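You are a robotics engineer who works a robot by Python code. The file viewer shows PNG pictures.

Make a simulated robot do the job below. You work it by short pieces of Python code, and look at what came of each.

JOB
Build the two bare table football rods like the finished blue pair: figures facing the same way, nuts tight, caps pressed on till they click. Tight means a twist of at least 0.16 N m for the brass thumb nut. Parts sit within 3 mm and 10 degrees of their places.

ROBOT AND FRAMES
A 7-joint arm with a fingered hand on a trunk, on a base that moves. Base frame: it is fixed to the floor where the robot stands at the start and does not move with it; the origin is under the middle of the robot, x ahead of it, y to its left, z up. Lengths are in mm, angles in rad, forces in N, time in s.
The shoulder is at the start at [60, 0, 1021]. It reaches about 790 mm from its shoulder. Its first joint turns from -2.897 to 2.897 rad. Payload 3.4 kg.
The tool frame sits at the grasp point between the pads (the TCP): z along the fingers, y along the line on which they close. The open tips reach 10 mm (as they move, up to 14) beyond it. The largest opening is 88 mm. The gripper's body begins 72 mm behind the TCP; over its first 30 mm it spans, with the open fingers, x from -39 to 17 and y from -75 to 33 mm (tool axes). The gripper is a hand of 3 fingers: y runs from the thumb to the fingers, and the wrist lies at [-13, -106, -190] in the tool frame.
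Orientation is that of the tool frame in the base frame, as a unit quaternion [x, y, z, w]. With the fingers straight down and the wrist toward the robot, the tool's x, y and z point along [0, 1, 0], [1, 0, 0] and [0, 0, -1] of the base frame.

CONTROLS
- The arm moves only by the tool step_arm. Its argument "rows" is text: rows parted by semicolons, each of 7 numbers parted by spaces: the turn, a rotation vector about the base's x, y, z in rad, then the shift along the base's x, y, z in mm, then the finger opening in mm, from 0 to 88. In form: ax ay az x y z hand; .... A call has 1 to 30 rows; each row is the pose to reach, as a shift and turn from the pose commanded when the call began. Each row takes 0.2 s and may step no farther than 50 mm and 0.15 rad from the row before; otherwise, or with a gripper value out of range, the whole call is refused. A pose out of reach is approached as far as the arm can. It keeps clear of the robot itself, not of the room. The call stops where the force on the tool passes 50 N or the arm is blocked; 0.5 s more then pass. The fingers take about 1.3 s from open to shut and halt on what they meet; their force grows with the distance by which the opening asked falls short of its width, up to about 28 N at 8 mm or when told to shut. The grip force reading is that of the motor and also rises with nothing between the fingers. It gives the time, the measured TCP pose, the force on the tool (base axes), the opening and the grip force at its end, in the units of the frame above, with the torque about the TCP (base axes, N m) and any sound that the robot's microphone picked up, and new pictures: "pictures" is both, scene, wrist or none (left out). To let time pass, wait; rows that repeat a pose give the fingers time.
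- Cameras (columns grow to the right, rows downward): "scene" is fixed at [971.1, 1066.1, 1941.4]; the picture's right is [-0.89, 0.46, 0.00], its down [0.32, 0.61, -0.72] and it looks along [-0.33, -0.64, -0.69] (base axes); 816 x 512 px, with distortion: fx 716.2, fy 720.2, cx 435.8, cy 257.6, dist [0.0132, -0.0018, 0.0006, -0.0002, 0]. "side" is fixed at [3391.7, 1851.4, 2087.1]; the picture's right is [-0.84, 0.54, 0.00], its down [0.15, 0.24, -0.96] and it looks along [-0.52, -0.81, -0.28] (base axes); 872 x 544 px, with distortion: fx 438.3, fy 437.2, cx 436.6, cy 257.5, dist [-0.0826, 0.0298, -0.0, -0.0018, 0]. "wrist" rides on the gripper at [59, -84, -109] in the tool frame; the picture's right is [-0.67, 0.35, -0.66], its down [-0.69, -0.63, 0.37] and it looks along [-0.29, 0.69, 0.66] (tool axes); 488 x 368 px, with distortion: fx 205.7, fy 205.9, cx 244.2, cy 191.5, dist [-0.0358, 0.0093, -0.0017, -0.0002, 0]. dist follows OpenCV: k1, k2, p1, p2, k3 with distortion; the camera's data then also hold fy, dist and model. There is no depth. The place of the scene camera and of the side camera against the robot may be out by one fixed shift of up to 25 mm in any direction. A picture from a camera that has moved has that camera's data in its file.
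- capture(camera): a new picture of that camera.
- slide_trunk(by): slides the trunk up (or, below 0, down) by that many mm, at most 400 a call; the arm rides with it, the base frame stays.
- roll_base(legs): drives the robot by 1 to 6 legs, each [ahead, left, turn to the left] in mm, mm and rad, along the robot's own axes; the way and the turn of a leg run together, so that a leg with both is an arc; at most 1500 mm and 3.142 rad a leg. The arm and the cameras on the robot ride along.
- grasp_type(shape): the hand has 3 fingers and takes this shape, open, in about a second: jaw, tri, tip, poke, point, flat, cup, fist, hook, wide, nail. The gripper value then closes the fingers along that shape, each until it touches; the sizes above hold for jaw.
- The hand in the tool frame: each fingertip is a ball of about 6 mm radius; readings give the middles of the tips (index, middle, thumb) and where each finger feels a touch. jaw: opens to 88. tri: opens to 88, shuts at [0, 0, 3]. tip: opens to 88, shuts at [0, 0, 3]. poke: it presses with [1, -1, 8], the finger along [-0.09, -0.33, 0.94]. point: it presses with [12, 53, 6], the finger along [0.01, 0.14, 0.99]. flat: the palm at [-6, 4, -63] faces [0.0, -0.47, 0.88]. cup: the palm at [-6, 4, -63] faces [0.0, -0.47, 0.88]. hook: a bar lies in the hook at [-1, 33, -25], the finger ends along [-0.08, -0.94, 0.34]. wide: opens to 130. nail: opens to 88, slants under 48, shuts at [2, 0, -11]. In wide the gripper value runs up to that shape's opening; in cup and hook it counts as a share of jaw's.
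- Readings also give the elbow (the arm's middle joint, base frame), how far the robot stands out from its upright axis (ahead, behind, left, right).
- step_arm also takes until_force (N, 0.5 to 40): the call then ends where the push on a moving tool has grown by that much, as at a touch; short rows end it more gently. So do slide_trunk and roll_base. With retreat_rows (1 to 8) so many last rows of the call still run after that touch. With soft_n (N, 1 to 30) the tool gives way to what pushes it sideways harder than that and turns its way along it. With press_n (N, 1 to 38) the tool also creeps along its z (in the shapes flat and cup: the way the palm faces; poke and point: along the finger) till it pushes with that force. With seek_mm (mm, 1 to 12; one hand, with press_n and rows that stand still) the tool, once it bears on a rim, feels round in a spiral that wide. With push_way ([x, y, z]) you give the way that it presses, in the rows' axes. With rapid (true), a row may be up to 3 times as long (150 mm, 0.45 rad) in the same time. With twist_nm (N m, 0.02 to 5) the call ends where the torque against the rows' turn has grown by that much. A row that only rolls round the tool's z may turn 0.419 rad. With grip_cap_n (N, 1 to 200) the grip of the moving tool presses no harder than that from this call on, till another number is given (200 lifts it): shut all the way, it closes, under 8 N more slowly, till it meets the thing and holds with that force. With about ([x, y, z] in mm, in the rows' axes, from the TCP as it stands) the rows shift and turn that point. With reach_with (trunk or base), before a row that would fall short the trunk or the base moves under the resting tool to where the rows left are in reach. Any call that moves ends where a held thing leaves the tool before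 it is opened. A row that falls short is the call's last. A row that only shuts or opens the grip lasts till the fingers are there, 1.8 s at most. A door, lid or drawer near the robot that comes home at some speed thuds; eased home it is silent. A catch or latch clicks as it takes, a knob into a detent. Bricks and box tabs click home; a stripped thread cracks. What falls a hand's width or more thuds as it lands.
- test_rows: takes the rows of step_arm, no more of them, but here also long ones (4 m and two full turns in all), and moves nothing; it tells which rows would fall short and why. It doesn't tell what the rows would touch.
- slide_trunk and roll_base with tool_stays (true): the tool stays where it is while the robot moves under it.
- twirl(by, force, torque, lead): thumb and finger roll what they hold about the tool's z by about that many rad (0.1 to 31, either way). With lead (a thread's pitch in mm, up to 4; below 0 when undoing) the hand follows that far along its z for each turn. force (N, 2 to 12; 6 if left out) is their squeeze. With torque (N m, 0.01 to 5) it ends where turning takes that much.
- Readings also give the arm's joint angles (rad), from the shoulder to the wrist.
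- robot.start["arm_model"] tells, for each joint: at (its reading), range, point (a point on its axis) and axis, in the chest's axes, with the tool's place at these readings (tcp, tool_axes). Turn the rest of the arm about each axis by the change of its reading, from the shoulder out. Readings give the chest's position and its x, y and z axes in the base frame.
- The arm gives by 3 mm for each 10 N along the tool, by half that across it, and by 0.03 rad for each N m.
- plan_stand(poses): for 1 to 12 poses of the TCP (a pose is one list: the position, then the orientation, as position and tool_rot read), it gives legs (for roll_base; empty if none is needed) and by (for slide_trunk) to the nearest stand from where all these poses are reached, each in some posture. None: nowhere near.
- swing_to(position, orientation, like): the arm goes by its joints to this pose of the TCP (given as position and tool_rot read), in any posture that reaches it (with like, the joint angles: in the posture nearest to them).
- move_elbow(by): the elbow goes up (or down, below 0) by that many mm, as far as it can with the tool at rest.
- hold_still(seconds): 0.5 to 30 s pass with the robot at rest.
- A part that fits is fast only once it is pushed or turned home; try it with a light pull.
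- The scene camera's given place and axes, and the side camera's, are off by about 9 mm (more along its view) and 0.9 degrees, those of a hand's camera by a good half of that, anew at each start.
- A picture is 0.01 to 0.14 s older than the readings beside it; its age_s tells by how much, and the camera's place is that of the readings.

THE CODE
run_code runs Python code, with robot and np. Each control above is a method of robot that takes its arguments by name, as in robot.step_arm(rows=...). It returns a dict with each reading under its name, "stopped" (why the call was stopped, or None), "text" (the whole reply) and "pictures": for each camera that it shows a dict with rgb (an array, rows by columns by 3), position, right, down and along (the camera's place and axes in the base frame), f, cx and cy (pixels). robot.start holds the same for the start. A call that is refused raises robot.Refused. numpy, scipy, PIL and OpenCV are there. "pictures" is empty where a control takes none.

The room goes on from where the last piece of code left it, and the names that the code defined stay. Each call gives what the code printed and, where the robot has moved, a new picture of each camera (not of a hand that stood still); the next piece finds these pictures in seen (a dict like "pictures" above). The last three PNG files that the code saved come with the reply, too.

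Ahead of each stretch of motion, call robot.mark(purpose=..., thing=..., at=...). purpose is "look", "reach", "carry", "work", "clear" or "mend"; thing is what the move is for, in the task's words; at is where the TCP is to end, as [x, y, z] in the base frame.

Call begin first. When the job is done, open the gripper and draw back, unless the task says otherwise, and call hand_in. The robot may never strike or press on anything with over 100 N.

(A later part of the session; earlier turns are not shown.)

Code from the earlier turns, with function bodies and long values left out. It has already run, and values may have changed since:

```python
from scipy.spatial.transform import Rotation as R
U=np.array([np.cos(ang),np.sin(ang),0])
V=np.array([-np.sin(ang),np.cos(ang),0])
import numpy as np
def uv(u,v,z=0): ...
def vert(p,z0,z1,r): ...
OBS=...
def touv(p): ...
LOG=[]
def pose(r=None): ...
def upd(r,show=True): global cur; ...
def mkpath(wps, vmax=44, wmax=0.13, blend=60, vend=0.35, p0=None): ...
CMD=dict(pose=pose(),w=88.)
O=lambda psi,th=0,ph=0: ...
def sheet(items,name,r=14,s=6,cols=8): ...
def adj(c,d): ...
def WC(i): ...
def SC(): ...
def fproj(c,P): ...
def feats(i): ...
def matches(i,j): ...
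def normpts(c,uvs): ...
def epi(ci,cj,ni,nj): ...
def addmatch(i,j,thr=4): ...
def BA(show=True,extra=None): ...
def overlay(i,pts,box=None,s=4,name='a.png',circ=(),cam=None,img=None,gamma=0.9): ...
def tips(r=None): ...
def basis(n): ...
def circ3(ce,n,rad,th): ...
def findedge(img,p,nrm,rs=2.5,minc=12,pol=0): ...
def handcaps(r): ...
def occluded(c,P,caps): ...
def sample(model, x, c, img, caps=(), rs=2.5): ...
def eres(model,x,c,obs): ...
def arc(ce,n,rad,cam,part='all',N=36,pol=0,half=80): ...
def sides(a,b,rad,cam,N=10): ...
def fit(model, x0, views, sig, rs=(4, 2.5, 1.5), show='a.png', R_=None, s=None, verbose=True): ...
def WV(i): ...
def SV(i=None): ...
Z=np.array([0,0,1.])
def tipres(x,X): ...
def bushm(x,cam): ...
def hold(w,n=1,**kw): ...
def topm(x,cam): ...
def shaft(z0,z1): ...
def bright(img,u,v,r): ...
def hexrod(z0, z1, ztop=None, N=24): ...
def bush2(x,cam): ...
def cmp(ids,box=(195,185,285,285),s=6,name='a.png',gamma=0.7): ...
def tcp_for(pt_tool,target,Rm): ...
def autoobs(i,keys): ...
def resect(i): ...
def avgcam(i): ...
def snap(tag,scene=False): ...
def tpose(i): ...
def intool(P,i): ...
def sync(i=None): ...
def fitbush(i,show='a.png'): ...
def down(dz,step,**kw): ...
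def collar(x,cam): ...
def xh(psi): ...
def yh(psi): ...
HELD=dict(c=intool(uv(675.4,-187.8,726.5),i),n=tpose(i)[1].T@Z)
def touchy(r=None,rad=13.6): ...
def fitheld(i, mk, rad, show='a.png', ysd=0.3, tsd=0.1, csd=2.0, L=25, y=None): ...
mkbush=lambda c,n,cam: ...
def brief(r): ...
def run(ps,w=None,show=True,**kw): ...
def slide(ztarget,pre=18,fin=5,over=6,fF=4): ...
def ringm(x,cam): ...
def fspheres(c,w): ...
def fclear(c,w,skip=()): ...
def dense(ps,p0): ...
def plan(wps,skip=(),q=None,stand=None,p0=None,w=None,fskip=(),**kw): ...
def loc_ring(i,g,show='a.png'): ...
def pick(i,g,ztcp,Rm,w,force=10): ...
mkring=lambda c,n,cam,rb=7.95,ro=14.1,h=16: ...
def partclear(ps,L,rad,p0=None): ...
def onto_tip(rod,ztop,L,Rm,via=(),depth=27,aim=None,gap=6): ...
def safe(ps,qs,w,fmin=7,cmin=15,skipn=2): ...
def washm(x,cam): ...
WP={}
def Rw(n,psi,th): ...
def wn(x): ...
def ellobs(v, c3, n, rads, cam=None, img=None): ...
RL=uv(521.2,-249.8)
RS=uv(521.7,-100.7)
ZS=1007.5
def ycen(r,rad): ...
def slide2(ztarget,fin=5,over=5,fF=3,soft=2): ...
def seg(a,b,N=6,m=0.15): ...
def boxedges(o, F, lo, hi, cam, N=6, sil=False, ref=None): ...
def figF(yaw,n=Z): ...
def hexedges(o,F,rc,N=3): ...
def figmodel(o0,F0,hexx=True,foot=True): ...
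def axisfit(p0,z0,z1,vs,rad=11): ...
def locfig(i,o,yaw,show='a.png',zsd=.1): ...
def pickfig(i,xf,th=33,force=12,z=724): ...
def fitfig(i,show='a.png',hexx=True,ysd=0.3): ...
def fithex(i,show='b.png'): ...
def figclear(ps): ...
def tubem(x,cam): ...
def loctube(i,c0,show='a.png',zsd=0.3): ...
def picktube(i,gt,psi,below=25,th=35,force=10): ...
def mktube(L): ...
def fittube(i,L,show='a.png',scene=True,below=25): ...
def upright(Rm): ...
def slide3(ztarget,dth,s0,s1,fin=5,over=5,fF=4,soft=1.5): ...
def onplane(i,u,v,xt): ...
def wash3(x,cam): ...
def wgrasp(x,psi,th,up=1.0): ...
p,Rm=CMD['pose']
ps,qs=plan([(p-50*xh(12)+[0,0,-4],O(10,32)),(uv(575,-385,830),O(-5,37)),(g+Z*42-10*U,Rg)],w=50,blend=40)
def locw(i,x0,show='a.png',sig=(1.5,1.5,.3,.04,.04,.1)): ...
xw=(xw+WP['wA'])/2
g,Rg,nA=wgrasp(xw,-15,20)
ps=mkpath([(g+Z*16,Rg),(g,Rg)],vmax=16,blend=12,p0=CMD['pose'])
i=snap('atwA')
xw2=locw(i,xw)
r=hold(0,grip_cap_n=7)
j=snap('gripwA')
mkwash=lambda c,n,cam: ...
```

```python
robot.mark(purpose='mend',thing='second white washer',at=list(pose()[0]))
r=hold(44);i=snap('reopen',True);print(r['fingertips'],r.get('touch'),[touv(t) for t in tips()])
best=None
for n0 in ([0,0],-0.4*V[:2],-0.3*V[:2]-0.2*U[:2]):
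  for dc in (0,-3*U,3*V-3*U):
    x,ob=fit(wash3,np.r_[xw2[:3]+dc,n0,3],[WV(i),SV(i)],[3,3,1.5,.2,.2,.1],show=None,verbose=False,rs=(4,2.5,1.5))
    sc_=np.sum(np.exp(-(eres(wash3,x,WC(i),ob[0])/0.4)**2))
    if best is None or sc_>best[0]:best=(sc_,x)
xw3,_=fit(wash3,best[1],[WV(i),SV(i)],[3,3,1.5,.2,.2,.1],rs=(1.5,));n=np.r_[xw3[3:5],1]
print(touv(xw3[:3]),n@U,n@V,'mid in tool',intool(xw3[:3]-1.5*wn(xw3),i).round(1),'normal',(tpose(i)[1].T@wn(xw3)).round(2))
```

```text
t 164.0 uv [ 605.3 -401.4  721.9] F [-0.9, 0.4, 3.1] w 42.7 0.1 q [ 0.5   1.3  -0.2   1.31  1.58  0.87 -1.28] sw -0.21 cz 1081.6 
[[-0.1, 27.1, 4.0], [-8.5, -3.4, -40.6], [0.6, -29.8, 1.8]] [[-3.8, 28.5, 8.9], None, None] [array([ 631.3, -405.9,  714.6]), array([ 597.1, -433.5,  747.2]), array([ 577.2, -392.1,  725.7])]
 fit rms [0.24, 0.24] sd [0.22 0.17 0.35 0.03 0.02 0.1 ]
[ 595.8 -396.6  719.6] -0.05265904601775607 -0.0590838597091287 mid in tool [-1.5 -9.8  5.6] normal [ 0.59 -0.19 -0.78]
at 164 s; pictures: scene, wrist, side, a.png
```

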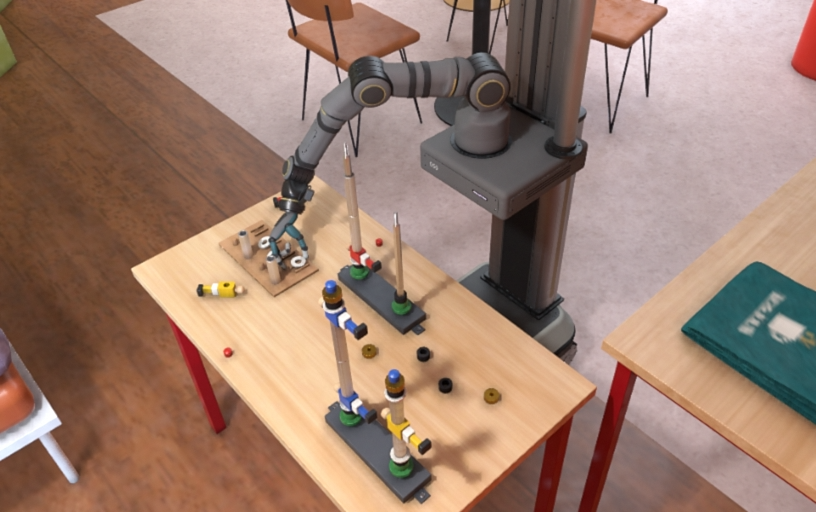

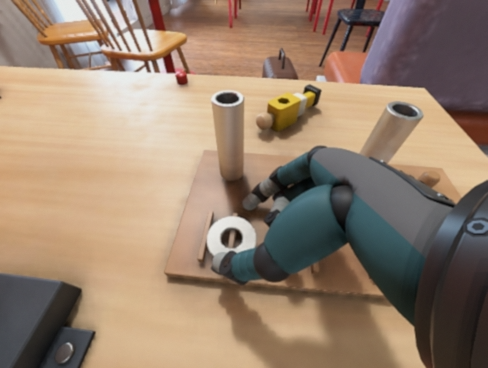

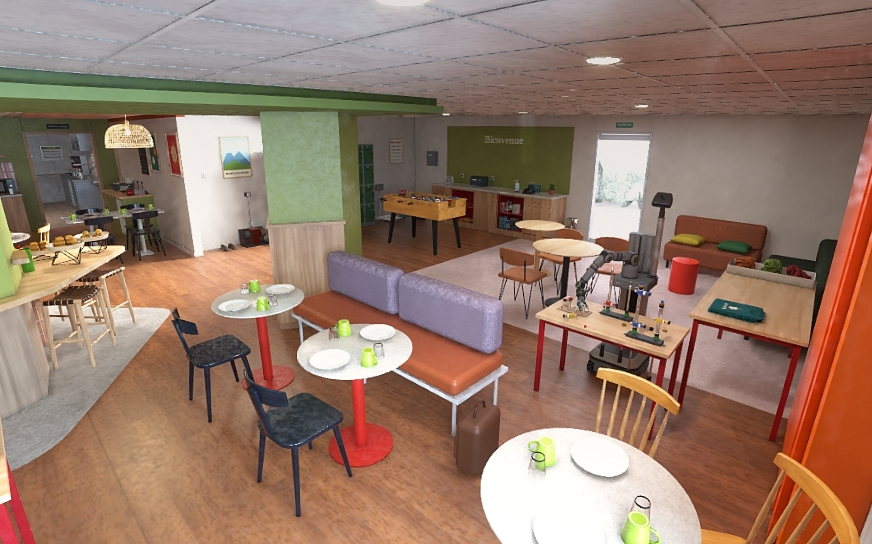

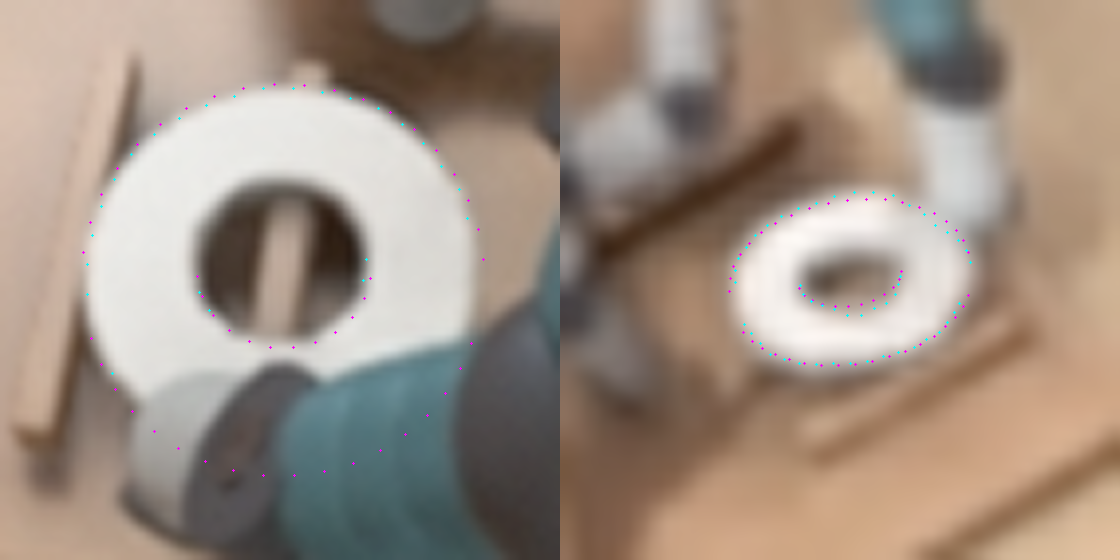

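```python
import time, inspect
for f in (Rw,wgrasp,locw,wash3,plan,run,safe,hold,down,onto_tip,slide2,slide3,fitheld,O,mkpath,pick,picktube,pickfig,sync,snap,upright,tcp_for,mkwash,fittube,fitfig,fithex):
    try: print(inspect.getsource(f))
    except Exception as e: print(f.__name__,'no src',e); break
i=snap('wA_again',scene=True)
print(i, touv(pose()[0]), tips())
print(xw3)
from PIL import Image
Image.fromarray(LOG[i]['wrist']['rgb'] if 'wrist' in LOG[i] else WC(i)['rgb']).resize((976,736),Image.LANCZOS).save('a.png')
print(LOG[i].keys())
```

```text
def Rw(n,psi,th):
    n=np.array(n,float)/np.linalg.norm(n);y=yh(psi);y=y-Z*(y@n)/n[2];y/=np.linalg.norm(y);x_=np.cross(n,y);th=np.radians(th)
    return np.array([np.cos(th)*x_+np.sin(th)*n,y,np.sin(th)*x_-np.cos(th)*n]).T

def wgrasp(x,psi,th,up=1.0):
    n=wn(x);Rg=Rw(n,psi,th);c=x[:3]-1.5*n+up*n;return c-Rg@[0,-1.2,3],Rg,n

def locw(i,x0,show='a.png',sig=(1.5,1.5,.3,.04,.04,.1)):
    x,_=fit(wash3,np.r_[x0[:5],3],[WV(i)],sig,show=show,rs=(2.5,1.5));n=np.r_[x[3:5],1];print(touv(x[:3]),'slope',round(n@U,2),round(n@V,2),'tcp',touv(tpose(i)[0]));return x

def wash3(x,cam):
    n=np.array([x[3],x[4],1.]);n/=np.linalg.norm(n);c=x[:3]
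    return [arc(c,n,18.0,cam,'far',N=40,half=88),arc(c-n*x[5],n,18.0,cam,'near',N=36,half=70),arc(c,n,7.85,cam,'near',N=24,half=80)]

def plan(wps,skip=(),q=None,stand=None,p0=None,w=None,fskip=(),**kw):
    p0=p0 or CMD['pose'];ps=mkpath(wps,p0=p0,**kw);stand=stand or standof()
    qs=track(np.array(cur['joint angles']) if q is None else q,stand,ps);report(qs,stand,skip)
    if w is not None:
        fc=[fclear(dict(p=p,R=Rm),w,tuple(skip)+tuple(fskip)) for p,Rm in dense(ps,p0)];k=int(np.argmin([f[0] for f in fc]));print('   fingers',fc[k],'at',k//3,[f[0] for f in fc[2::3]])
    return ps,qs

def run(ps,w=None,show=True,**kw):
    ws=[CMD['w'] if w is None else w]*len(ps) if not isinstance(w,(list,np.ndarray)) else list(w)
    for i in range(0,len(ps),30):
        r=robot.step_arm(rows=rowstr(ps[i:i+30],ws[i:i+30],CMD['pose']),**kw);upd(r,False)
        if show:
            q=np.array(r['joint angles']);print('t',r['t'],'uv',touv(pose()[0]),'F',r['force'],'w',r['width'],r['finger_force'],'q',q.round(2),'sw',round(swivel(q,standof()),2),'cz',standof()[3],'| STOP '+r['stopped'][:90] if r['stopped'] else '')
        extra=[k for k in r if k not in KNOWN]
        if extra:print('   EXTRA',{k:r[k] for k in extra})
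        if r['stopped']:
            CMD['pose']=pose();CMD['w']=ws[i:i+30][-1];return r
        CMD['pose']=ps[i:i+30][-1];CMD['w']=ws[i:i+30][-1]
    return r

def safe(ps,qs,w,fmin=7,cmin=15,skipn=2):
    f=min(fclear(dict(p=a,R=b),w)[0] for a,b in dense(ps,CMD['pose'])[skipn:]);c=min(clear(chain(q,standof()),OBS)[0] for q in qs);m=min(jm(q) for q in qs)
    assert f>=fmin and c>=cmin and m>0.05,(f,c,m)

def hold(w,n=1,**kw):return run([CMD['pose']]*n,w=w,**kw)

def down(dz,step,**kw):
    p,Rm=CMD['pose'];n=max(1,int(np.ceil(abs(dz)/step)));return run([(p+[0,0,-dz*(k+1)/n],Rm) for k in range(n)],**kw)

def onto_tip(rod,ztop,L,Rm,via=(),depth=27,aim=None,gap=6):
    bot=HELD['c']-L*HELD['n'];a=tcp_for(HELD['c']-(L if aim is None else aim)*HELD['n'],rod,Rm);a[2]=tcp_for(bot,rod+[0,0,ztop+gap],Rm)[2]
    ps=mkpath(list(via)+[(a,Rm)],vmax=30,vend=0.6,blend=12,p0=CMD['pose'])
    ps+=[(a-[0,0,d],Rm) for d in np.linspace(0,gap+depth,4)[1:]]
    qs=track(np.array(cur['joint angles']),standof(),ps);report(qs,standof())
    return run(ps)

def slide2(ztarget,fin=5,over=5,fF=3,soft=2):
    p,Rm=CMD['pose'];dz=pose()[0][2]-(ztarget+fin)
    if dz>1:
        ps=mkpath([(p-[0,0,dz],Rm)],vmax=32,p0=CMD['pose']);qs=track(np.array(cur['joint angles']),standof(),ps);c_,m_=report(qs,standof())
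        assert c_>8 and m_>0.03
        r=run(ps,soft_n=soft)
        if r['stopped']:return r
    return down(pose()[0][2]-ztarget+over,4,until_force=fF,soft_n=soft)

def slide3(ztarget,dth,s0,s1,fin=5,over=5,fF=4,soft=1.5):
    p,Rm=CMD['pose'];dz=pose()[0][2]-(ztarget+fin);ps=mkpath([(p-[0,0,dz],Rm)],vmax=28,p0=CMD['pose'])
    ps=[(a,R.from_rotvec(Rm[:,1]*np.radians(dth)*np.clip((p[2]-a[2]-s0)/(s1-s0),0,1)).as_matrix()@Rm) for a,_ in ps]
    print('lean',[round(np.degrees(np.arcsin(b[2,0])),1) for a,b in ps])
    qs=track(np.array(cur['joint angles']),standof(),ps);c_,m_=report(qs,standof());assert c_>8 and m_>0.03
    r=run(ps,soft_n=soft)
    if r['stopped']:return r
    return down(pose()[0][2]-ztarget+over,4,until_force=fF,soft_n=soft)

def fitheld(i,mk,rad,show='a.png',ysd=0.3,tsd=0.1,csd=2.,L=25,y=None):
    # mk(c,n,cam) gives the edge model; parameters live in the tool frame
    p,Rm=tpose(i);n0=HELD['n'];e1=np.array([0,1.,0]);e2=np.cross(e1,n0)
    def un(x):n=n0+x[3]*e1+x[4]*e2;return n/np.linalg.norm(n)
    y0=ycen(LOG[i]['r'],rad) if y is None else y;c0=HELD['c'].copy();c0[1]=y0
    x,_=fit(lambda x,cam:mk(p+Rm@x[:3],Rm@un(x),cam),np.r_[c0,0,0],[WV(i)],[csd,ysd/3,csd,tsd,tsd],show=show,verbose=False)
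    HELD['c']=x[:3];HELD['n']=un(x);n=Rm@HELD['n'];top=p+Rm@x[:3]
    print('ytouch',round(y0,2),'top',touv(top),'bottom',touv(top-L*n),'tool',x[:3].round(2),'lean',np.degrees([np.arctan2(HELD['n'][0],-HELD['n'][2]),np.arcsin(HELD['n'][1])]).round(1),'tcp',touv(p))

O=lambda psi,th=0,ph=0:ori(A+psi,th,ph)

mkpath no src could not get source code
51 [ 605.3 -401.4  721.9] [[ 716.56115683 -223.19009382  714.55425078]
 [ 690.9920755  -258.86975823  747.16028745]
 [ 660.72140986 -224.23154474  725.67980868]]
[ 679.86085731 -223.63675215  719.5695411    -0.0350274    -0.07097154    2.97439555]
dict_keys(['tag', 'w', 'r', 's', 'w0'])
at 164 s; pictures: a.png
```

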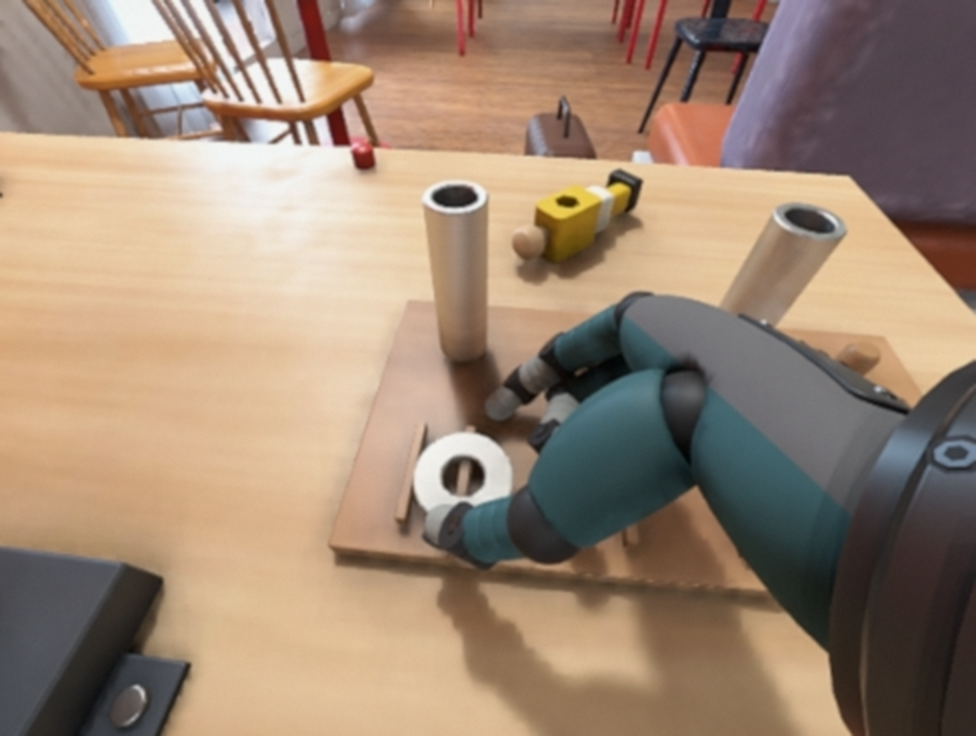

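```python
p,Rm=pose()
print('tips tool',((tips()-p)@Rm).round(1))
xa=locw(i,xw3)
g,Rg,n=wgrasp(xa,-28,28,up=0.0)
T0=((tips()-p)@Rm)
print('g',touv(g),[touv(g+Rg@t) for t in T0])
ps,qs=plan([(p+[0,0,4],Rm),(g+[0,0,9],Rg)],w=46,vmax=12,blend=3)
print(len(ps))
```

```text
tips tool [[ -0.1  27.1   4. ]
 [ -8.5  -3.4 -40.6]
 [  0.6 -29.8   1.8]]
 fit rms [0.25] sd [0.34 0.22 0.3  0.03 0.02 0.1 ]
[ 595.8 -396.5  719.6] slope -0.06 -0.06 tcp [ 605.3 -401.7  721.7]
g [ 596.2 -398.4  720.6] [array([ 621.1, -409.3,  717.8]), array([ 578.9, -422.1,  750.2]), array([ 570.6, -383.1,  718.7])]
 rows 5 minclear (47, 'tC', 'hand') at 0 jm 0.65 at 4 min|q6| 0.69 end q [ 0.48  1.12 -0.1   1.71  2.21  0.7  -1.93] sw -0.11 maxdq 0.23
   fingers (16, 'tA') at 0 [16, 19, 23, 26, 27]
5
at 164 s; pictures: a.png
```

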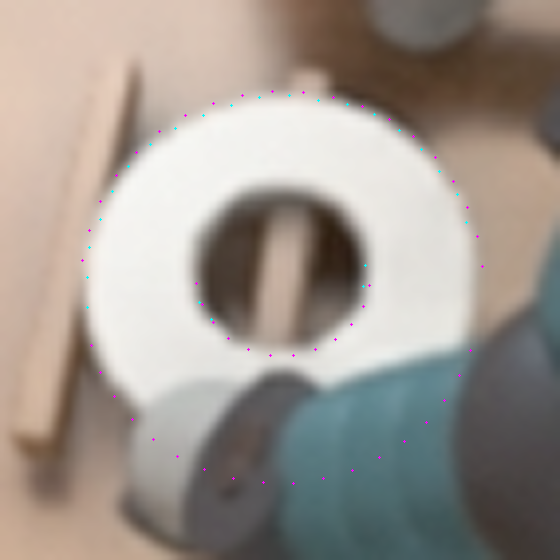

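```python
robot.mark(purpose='mend',thing='washer',at=[float(x) for x in g])
g,Rg,n=wgrasp(np.r_[xa[:3],0,0],-28,30,up=0.0)
ps,qs=plan([(p+[0,0,5],Rm),(g+[0,0,9],Rg)],w=46,vmax=12,blend=3)
r=run(ps,w=44)
i=snap('wA_hover')
xa=locw(i,xa)
print([touv(t) for t in tips()])
```

```text
rows 5 minclear (47, 'tC', 'hand') at 0 jm 0.66 at 4 min|q6| 0.64 end q [ 0.45  1.1  -0.12  1.71  2.21  0.64 -1.91] sw -0.12 maxdq 0.22
   fingers (16, 'tA') at 0 [16, 19, 23, 25, 27]
t 165.5 uv [ 595.4 -398.1  729.9] F [0.2, -0.3, -0.1] w 44.0 0.0 q [ 0.44  1.1  -0.13  1.72  2.22  0.65 -1.91] sw -0.13 cz 1081.6 
 fit rms [0.27] sd [0.24 0.14 0.29 0.02 0.02 0.1 ]
[ 594.9 -396.3  719.4] slope -0.02 -0.04 tcp [ 595.6 -398.9  729.7]
[array([ 621. , -410.7,  726. ]), array([ 579.1, -421. ,  760.6]), array([ 570.2, -383.3,  728.2])]
at 166 s; pictures: scene, wrist, side, a.png
```

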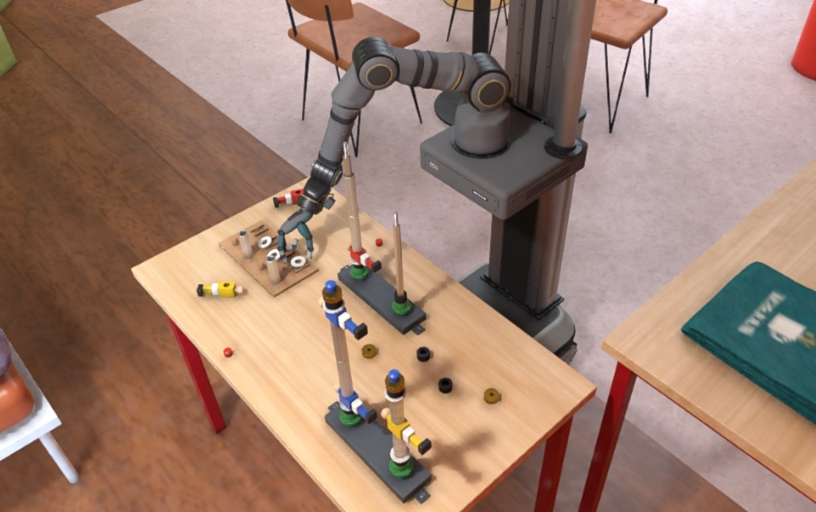

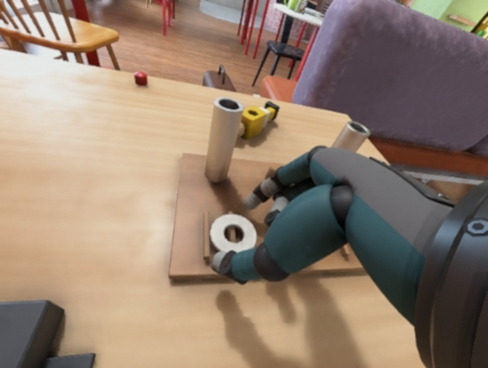

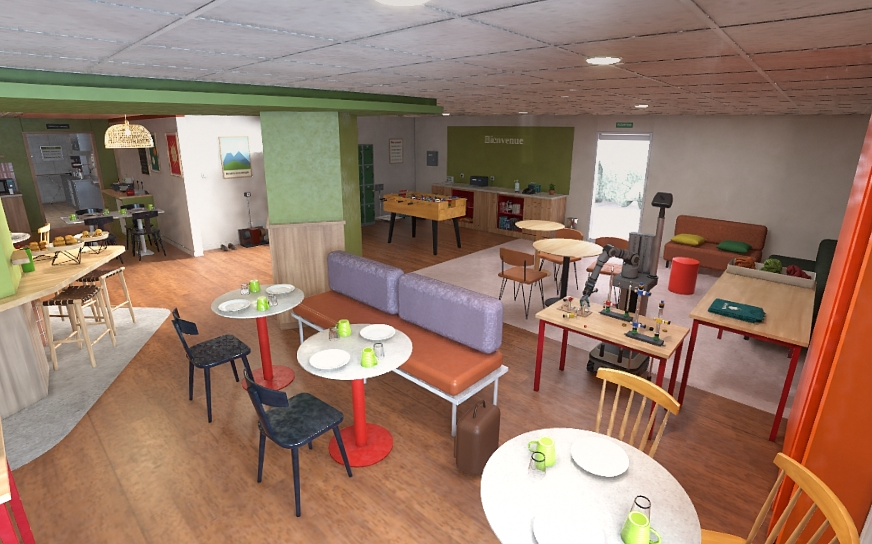

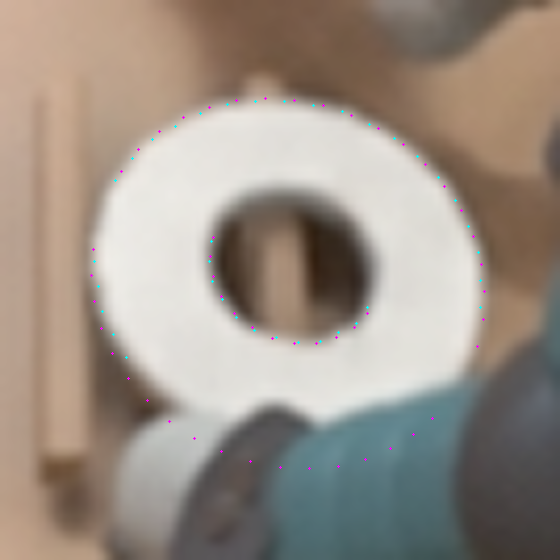

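```python
p,Rm=tpose(i);T0=((tips()-p)@Rm);print(T0.round(1))
sync(i)
Rg=Rw(Z,-28,30)
d=Rg@(T0[0]-T0[2]);ax=np.cross(d,Z);ax/=np.linalg.norm(ax)
Rg=R.from_rotvec(ax*np.arcsin(-d[2]/np.linalg.norm(d))*0.8).as_matrix()@Rg
mid=(T0[0]+T0[2])/2
g=np.r_[xa[:2],717.7]-Rg@mid
print(touv(g),[touv(g+Rg@t) for t in T0])
r=run([(g+[0,0,3],Rg),(g,Rg)],w=44)
i=snap('wA_down');print([touv(t) for t in tips()])
xa=locw(i,xa)
```

```text
[[ -0.4  28.    4. ]
 [ -7.9  -4.  -40.4]
 [  0.6 -29.7   2.2]]
[ 594.8 -398.1  720.4] [array([ 620.4, -409.8,  717.5]), array([ 577.8, -419.7,  751.3]), array([ 569.4, -382.7,  717.9])]
t 166.4 uv [ 595.3 -397.8  720.5] F [0.0, 0.9, -0.2] w 44.0 0.1 q [ 0.43  1.14 -0.14  1.7   2.27  0.68 -1.97] sw -0.14 cz 1081.6 
[array([ 621.1, -410.2,  717.3]), array([ 578.7, -420.4,  751.3]), array([ 569.9, -383.4,  718. ])]
 fit rms [0.22] sd [0.25 0.15 0.29 0.01 0.02 0.1 ]
[ 594.9 -396.2  719.3] slope 0.01 -0.02 tcp [ 595.2 -398.1  720.1]
at 166 s; pictures: scene, wrist, side, a.png
```

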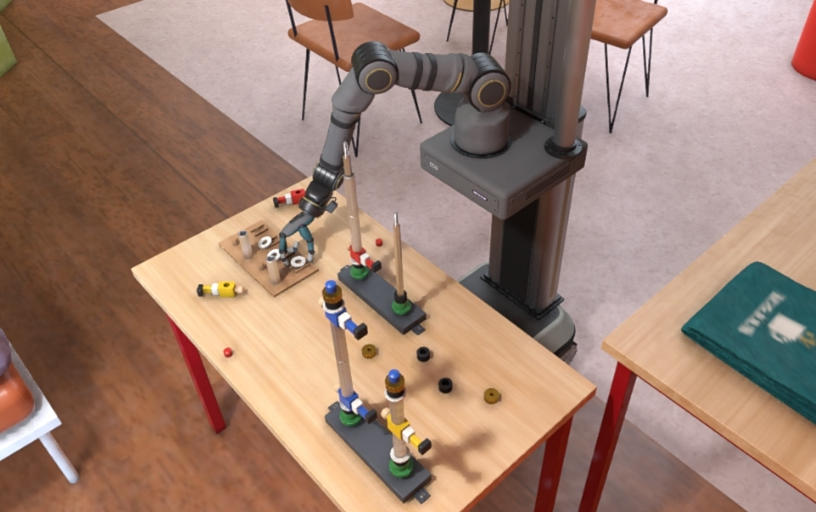

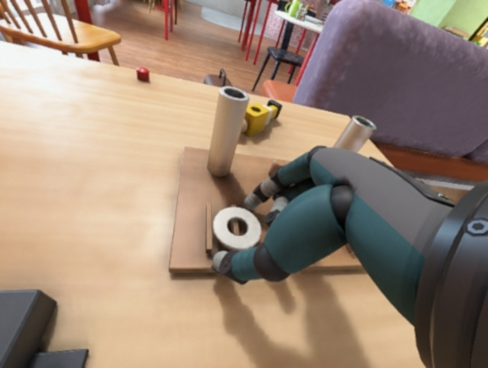

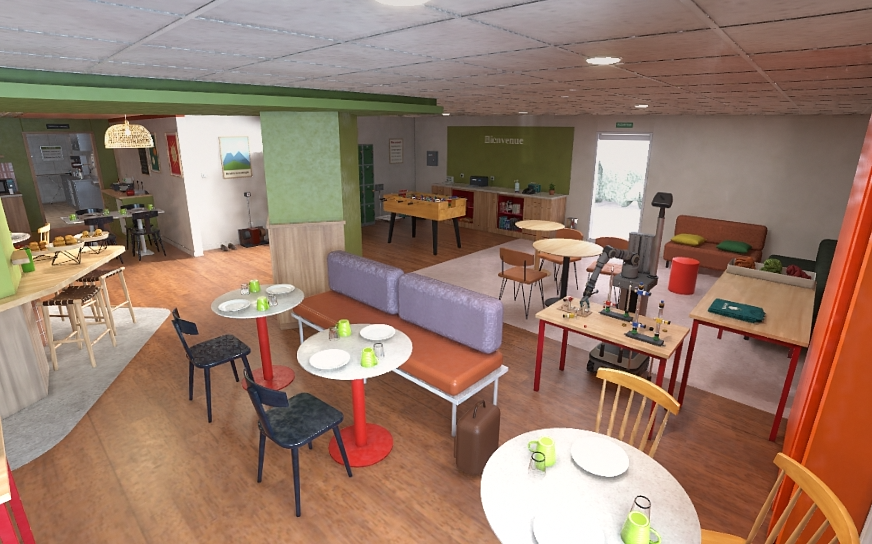

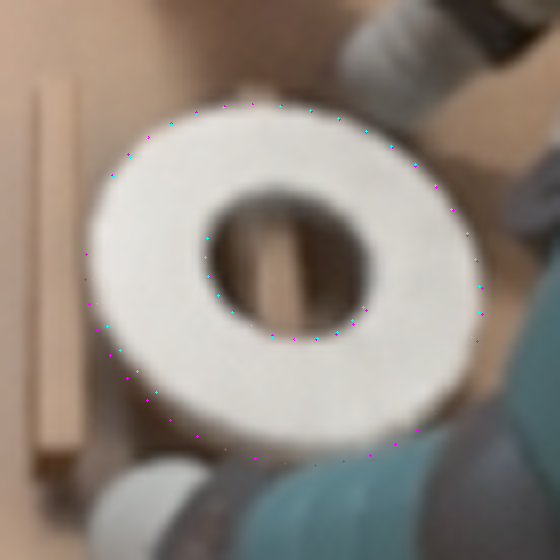

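```python
r=hold(20,grip_cap_n=7);brief(r)
i=snap('wA_pinch');print([touv(t) for t in tips()])
xa2=locw(i,xa)
```

```text
t 167.8 uv [ 595.  -397.9  720.4] F [-0.6, -1.0, -0.8] w 27.8 6.9 q [ 0.43  1.14 -0.14  1.71  2.27  0.68 -1.97] sw -0.14 cz 1081.6 
   stop: - | sound: [] tips [[-0.1, 17.8, 4.4], [-7.1, -2.8, -45.2], [-0.9, -21.9, 1.9]] touch [[0.0, 14.9, 2.8], None, [-0.1, -18.1, 2.7]]
[array([ 611.8, -404.4,  717. ]), array([ 578.4, -421.6,  755.9]), array([ 575.8, -387.5,  717.8])]
 fit rms [0.26] sd [0.31 0.19 0.29 0.02 0.02 0.1 ]
[ 593.6 -396.1  719.3] slope 0.02 0.01 tcp [ 595.  -398.2  720. ]
at 168 s; pictures: scene, wrist, side, a.png
```

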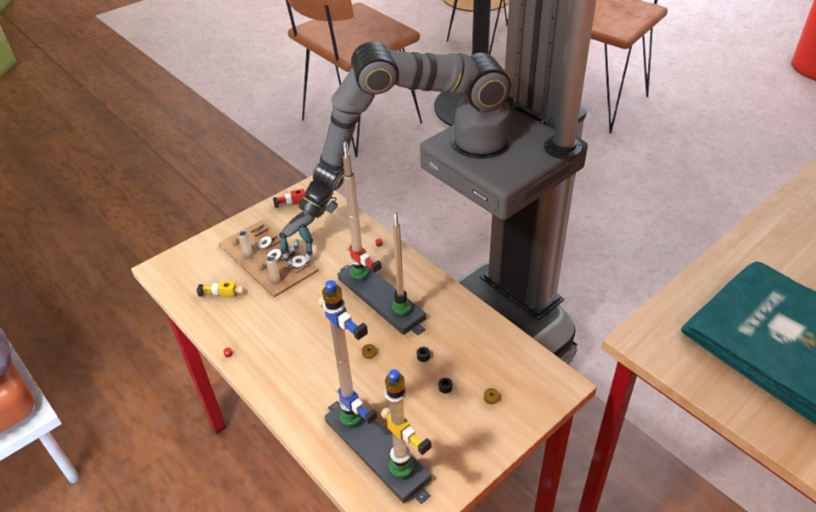

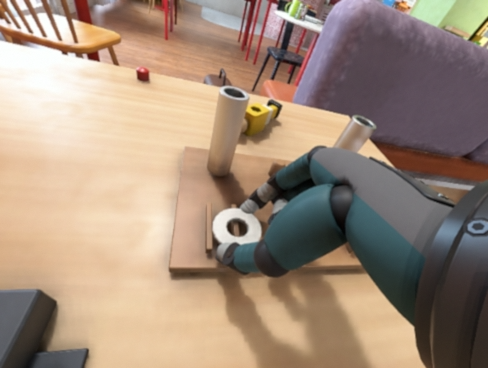

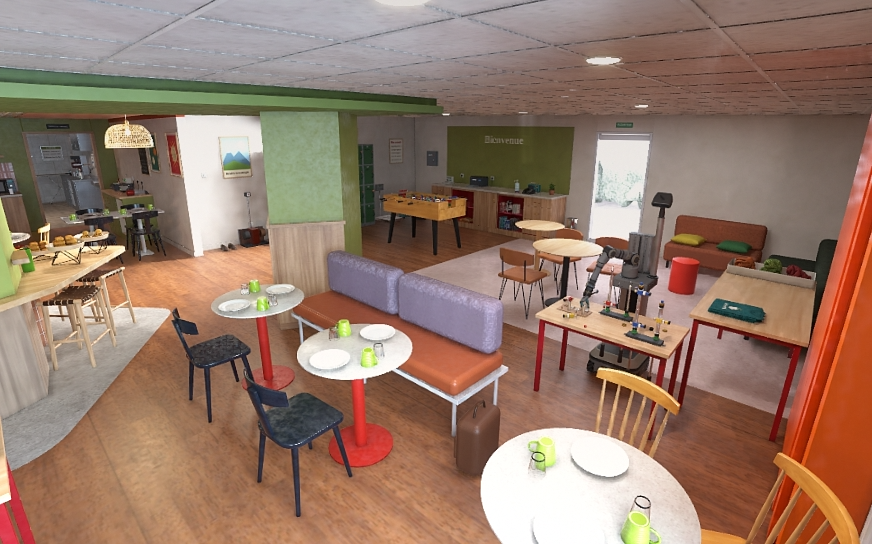

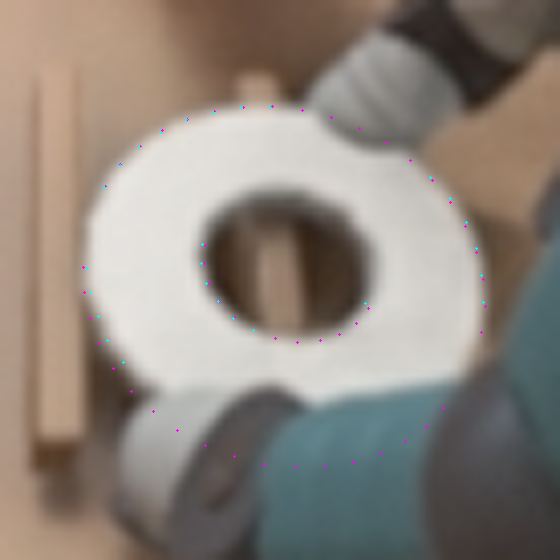

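```python
p,Rm=tpose(i)
HELD['c']=(xa2[:3]-p)@Rm;HELD['n']=Rm.T@Z
print(HELD['c'],HELD['n'])
print([(o if not isinstance(o,dict) else o) for o in (OBS.keys() if isinstance(OBS,dict) else OBS)])
RSh=O(3,30)
a=tcp_for(HELD['c'],RS+[0,0,ZS+22],RSh)
for mids in ([(600,-390,900,-25),(575,-330,1110,-15),(545,-190,1135,0)],[(595,-395,850,-28),(560,-350,1090,-15),(530,-230,1150,-5),(522,-115,1110,3)],[(600,-390,850,-28),(590,-350,1090,-15),(570,-220,1130,-5)]):
    ps,qs=plan([(p+[0,0,25],Rm)]+[(uv(*m[:3]),O(m[3],30)) for m in mids]+[(a,RSh)],w=30)
    print(partclear(ps,3,18))
```

```text
[ 0.73192453 -2.1950996   1.17156708] [ 0.49914566  0.0242334  -0.86617917]
['L', 'S', 'FL', 'FS', 'FLf', 'tA', 'tC', 'plate1', 'plate2', 'Lstack', 'Sstack', 'Lfig1', 'Ltube']
 rows 17 minclear (49, 'L', 'hand') at 14 jm 0.32 at 16 min|q6| 0.44 end q [-0.06 -0.05  0.04  2.25  1.09  0.44 -0.69] sw -0.0 maxdq 0.21
   fingers (18, 'S') at 16 [31, 34, 58, 92, 118, 108, 95, 86, 71, 47, 23, 29, 49, 65, 54, 29, 18]
   part [47, 46, 60, 95, 122, 111, 98, 87, 72, 47, 24, 26, 42, 68, 50, 28, 16] min 16
None
 rows 18 minclear (52, 'L', 'wrist') at 17 jm 0.32 at 17 min|q6| 0.44 end q [-0.01 -0.05  0.08  2.25  1.1   0.44 -0.69] sw -0.0 maxdq 0.21
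   fingers (18, 'S') at 17 [32, 35, 59, 93, 114, 105, 97, 91, 75, 50, 27, 32, 48, 74, 91, 55, 29, 18]
   part [47, 47, 62, 96, 116, 106, 97, 88, 73, 45, 23, 34, 41, 67, 93, 60, 31, 16] min 16
None
 rows 17 minclear (39, 'L', 'hand') at 13 jm 0.32 at 16 min|q6| 0.44 end q [-0.05 -0.05  0.04  2.25  1.09  0.44 -0.69] sw -0.0 maxdq 0.22
   fingers (18, 'S') at 16 [31, 33, 56, 88, 115, 108, 102, 98, 83, 57, 31, 27, 39, 52, 49, 26, 18]
   part [47, 45, 58, 92, 118, 111, 105, 99, 85, 60, 34, 28, 39, 63, 44, 25, 16] min 16
None
at 168 s; pictures: none, as the robot has not moved
```

```python
mids=[(600,-390,850,-28),(595,-348,1100,-15),(570,-220,1138,-5)]
ps,qs=plan([(p+[0,0,25],Rm)]+[(uv(*m[:3]),O(m[3],30)) for m in mids]+[(a,RSh)],w=30);partclear(ps,3,18);safe(ps,qs,30)
robot.mark(purpose='carry',thing='washer',at=[float(x) for x in a])
r=run(ps);brief(r)
i=snap('wA_overS')
fitheld(i,mkwash,18,L=3)
```

```text
rows 18 minclear (41, 'L', 'hand') at 14 jm 0.32 at 17 min|q6| 0.44 end q [-0.06 -0.05  0.03  2.25  1.09  0.44 -0.69] sw -0.0 maxdq 0.21
   fingers (18, 'S') at 17 [31, 32, 52, 83, 116, 110, 104, 101, 93, 75, 51, 34, 35, 45, 55, 48, 26, 18]
   part [47, 45, 55, 86, 120, 114, 108, 102, 96, 78, 53, 36, 34, 44, 67, 44, 25, 16] min 16
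t 172.4 uv [ 524.2  -99.9 1030.9] F [-0.3, 0.1, 0.3] w 24.0 6.4 q [-0.08 -0.04  0.02  2.24  1.08  0.43 -0.67] sw -0.0 cz 1081.6 
   stop: - | sound: [] tips [[-0.3, 16.9, 4.3], [-6.8, -1.6, -48.2], [0.2, -20.9, 2.0]] touch [[0.0, 17.0, 3.5], None, [-0.7, -16.2, 1.8]]
ytouch 0.4 top [ 524.7  -99.9 1029.6] bottom [ 524.3  -99.7 1026.6] tool [-0.02  0.41  1.3 ] lean [26.7  6.5] tcp [ 524.3 -100.5 1030.7]
at 172 s; pictures: scene, wrist, side, a.png
```

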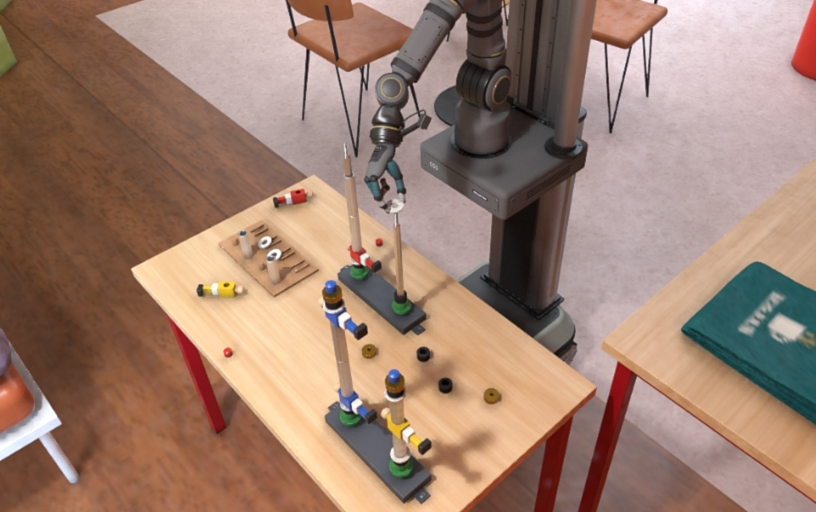

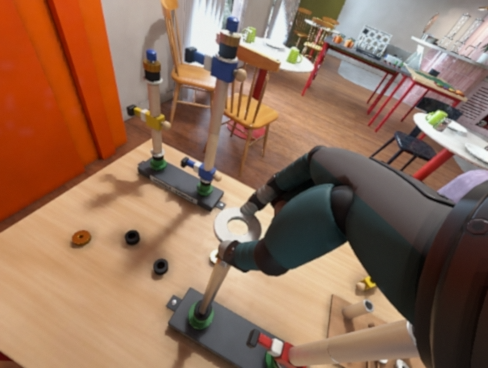

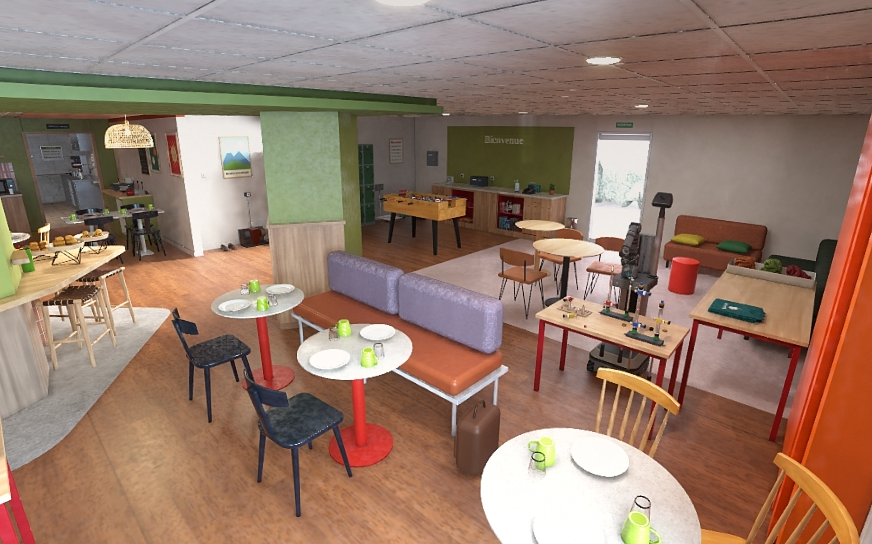

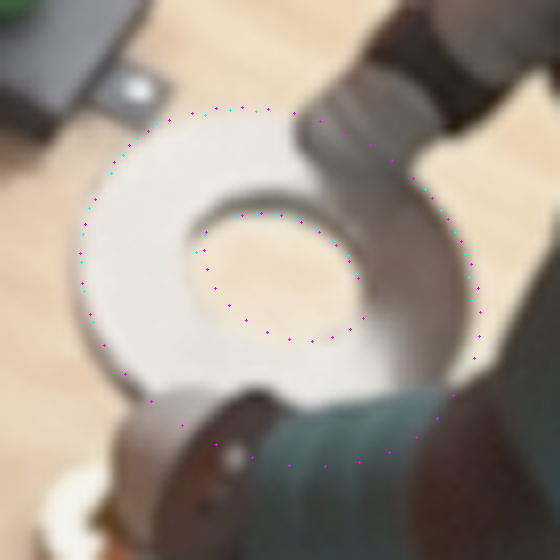

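```python
HELD['c']=np.array([0.7,-2.2,1.2]);HELD['n']=np.array([0.5,0.02,-0.866])
fitheld(i,mkwash,18,L=3,y=-2.1,ysd=1.0,show='a.png')
cmp([i-1,i],name='b.png')
```

```text
ytouch -2.1 top [ 522.3  -99.  1031.3] bottom [ 522.4  -99.3 1028.4] tool [ 1.75 -1.96  0.27] lean [36.5 -1.2] tcp [ 524.3 -100.5 1030.7]
at 172 s; pictures: a.png, b.png
```

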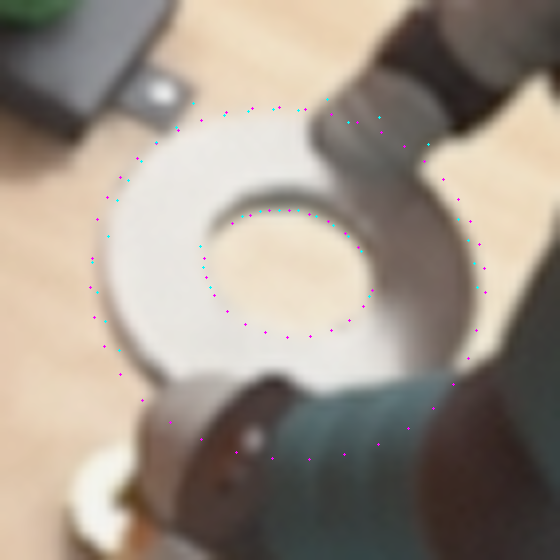

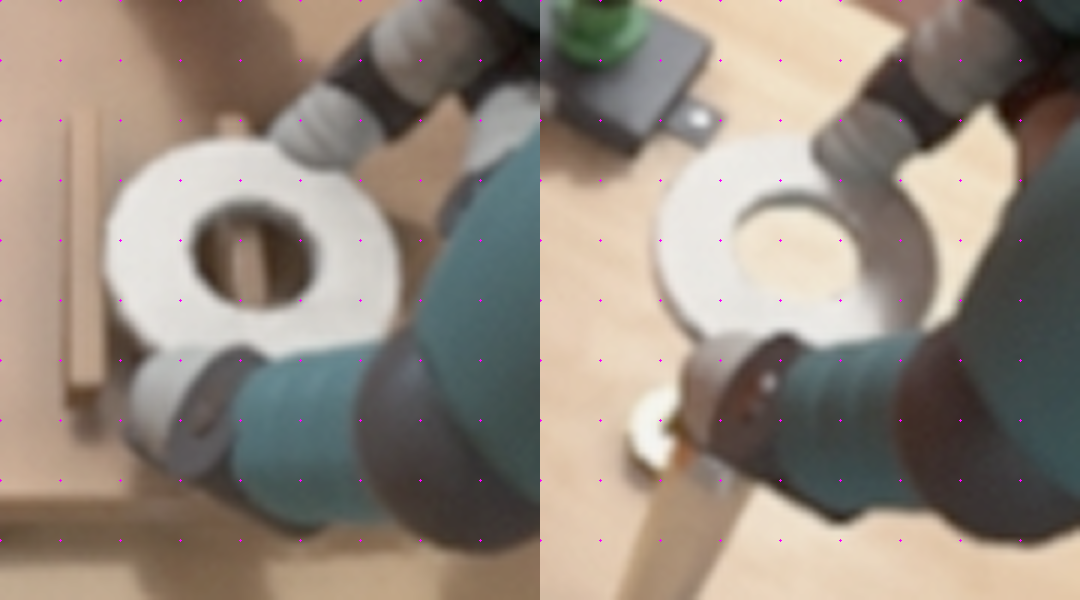

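```python
img=WC(i)['rgb'].astype(float)
ch=(img[...,0]-img[...,2])/(img.sum(2)/3+1)
im2=np.clip(255-ch*255/0.3,0,255).astype(np.uint8)
im3=np.stack([im2]*3,-1)
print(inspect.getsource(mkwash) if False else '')
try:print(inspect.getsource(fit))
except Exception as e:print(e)
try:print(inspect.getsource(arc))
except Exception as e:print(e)
print(type(WV(i)),[type(a) for a in WV(i)] if isinstance(WV(i),(tuple,list)) else WV(i).keys())
x0,y0,x1,y1=205,198,270,258
a_=Image.fromarray(np.hstack([np.array(Image.fromarray(im3[y0:y1,x0:x1]).resize((650,600),Image.BICUBIC)),np.array(Image.fromarray(WC(i)['rgb'][y0:y1,x0:x1]).resize((650,600),Image.BICUBIC))]));a_.save('a.png')
```

```text
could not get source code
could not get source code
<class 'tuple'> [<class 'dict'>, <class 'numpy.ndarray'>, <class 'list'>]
at 172 s; pictures: a.png
```

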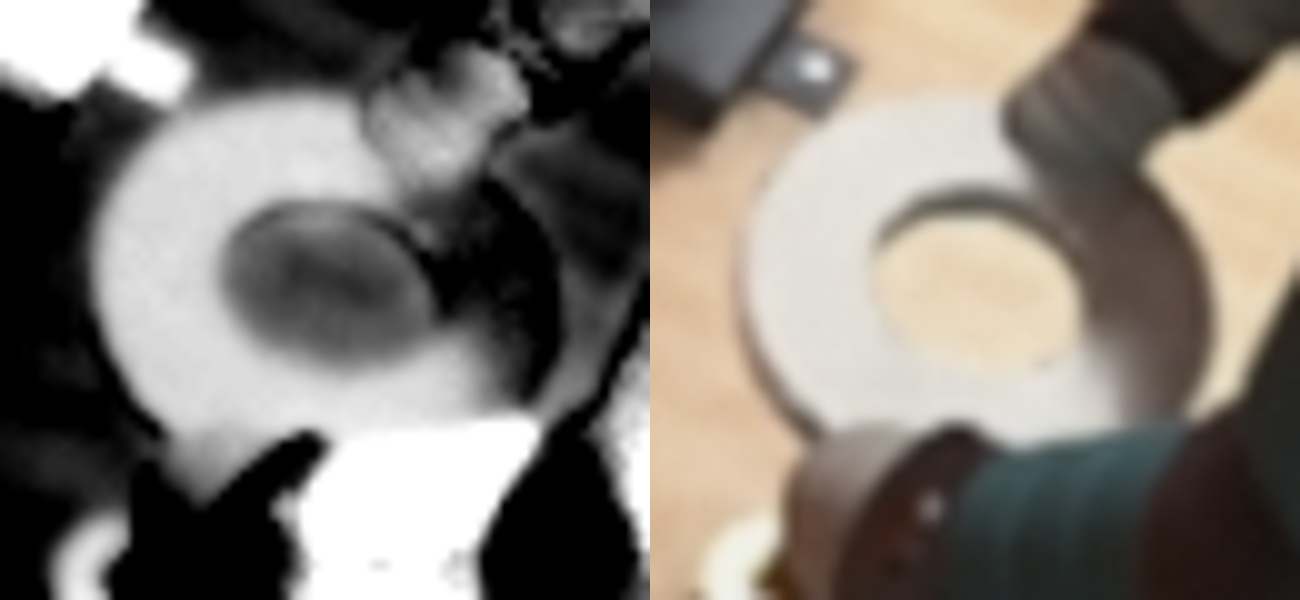

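```python
from scipy.optimize import least_squares
def manfit(i,groups,x0,sig,org,s):
    # groups: list of (pts,rad,depth); parameters in the tool frame
    p,Rm=tpose(i);c=WC(i)
    def geo(x):
        n=np.array([np.sin(x[3])*np.cos(x[4]),np.sin(x[4]),-np.cos(x[3])*np.cos(x[4])]);return x[:3],n
    def res(x):
        ct,n=geo(x);out=[]
        for pts,rad,dep in groups:
            e1,e2=basis(Rm@n)[:2];th=np.linspace(0,2*np.pi,720)
            P=p+Rm@(ct-dep*n)+rad*(np.outer(np.cos(th),e1)+np.outer(np.sin(th),e2));q=np.array(fproj(c,P))
            for a,b in pts:
                w=np.array([org[0]+a/s-0.5,org[1]+b/s-0.5]);d=np.linalg.norm(q-w,axis=1);k=d.argmin();t=q[(k+1)%719]-q[k-1];t/=np.linalg.norm(t)
                out.append(np.cross(t,w-q[k])/0.35)
        return np.r_[out,(x-x0)/sig]
    s_=least_squares(res,x0,diff_step=None,x_scale=sig);ct,n=geo(s_.x);cov=np.linalg.inv(s_.jac.T@s_.jac)
    print('tool',ct.round(2),'lean',np.degrees(s_.x[3:]).round(1),'sd',np.sqrt(np.diag(cov)).round(2),'rms',np.sqrt(np.mean(s_.fun[:-5]**2)).round(2)*0.35,'top',touv(p+Rm@ct))
    return ct,n
outer=[(97,260),(130,160),(200,108),(290,90),(350,97),(112,340),(152,410),(500,175),(545,240),(563,320),(550,390)]
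inner=[(222,265),(250,325),(330,368),(400,355),(432,320),(230,228),(270,193),(330,183),(390,207)]
for ysd in (0.3,1,3):
    ct,n=manfit(i,[(outer,18,0),(inner,7.85,0)],np.array([0.7,-2.2,1.2,0.52,0.02]),np.array([3,ysd,3,0.3,0.15]),(205,198),10)
```

```text
tool [ 1.71 -1.37  0.12] lean [29.9  5.6] sd [0.21 0.26 0.36 0.02 0.01] rms 0.5984999999999999 top [ 522.9  -99.  1031.5]
tool [0.39 0.65 2.71] lean [30.7  3.3] sd [0.35 0.5  0.65 0.02 0.02] rms 0.45849999999999996 top [ 524.9  -98.8 1028.6]
tool [-0.13  1.45  3.74] lean [30.9  2.4] sd [0.39 0.56 0.74 0.02 0.02] rms 0.4375 top [ 525.7  -98.7 1027.4]
at 172 s; pictures: none, as the robot has not moved
```

```python
ct,n=manfit(i,[(outer,18,0),(inner,7.85,0)],np.array([0.7,0.2,2.2,0.52,0.02]),np.array([3,0.6,3,0.3,0.15]),(205,198),10)
HELD['c']=ct;HELD['n']=n
sync(i)
Rm=upright(O(3,30));print((Rm@HELD['n']).round(3),np.degrees(np.arcsin(Rm[2,0])))
robot.mark(purpose='carry',thing='washer',at=[float(x) for x in RS+[0,0,780]])
r=onto_tip(RS,ZS,3,Rm,depth=22);brief(r)
i=snap('wA_ontip')
cmp([i-1,i],name='b.png')
```

```text
tool [0.2  0.95 3.09] lean [30.8  3. ] sd [0.3  0.41 0.55 0.02 0.02] rms 0.44799999999999995 top [ 525.2  -98.8 1028.1]
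[0. 0. 1.] 30.736653933650224
 rows 4 minclear (40, 'S', 'hand') at 3 jm 0.22 at 3 min|q6| 0.4 end q [-0.09  0.03 -0.01  2.34  1.6   0.4  -1.23] sw -0.0 maxdq 0.09
t 173.7 uv [ 520.7 -104.2  990.5] F [-0.1, -0.2, 0.7] w 24.0 7.0 q [-0.08  0.04 -0.01  2.33  1.56  0.41 -1.21] sw -0.0 cz 1081.6 
   stop: - | sound: [] tips [[-0.3, 16.9, 4.3], [-6.8, -1.6, -48.2], [0.2, -20.9, 2.0]] touch [[-0.7, 16.5, 3.8], None, [0.1, -15.4, 2.4]]
at 174 s; pictures: scene, wrist, side, b.png
```

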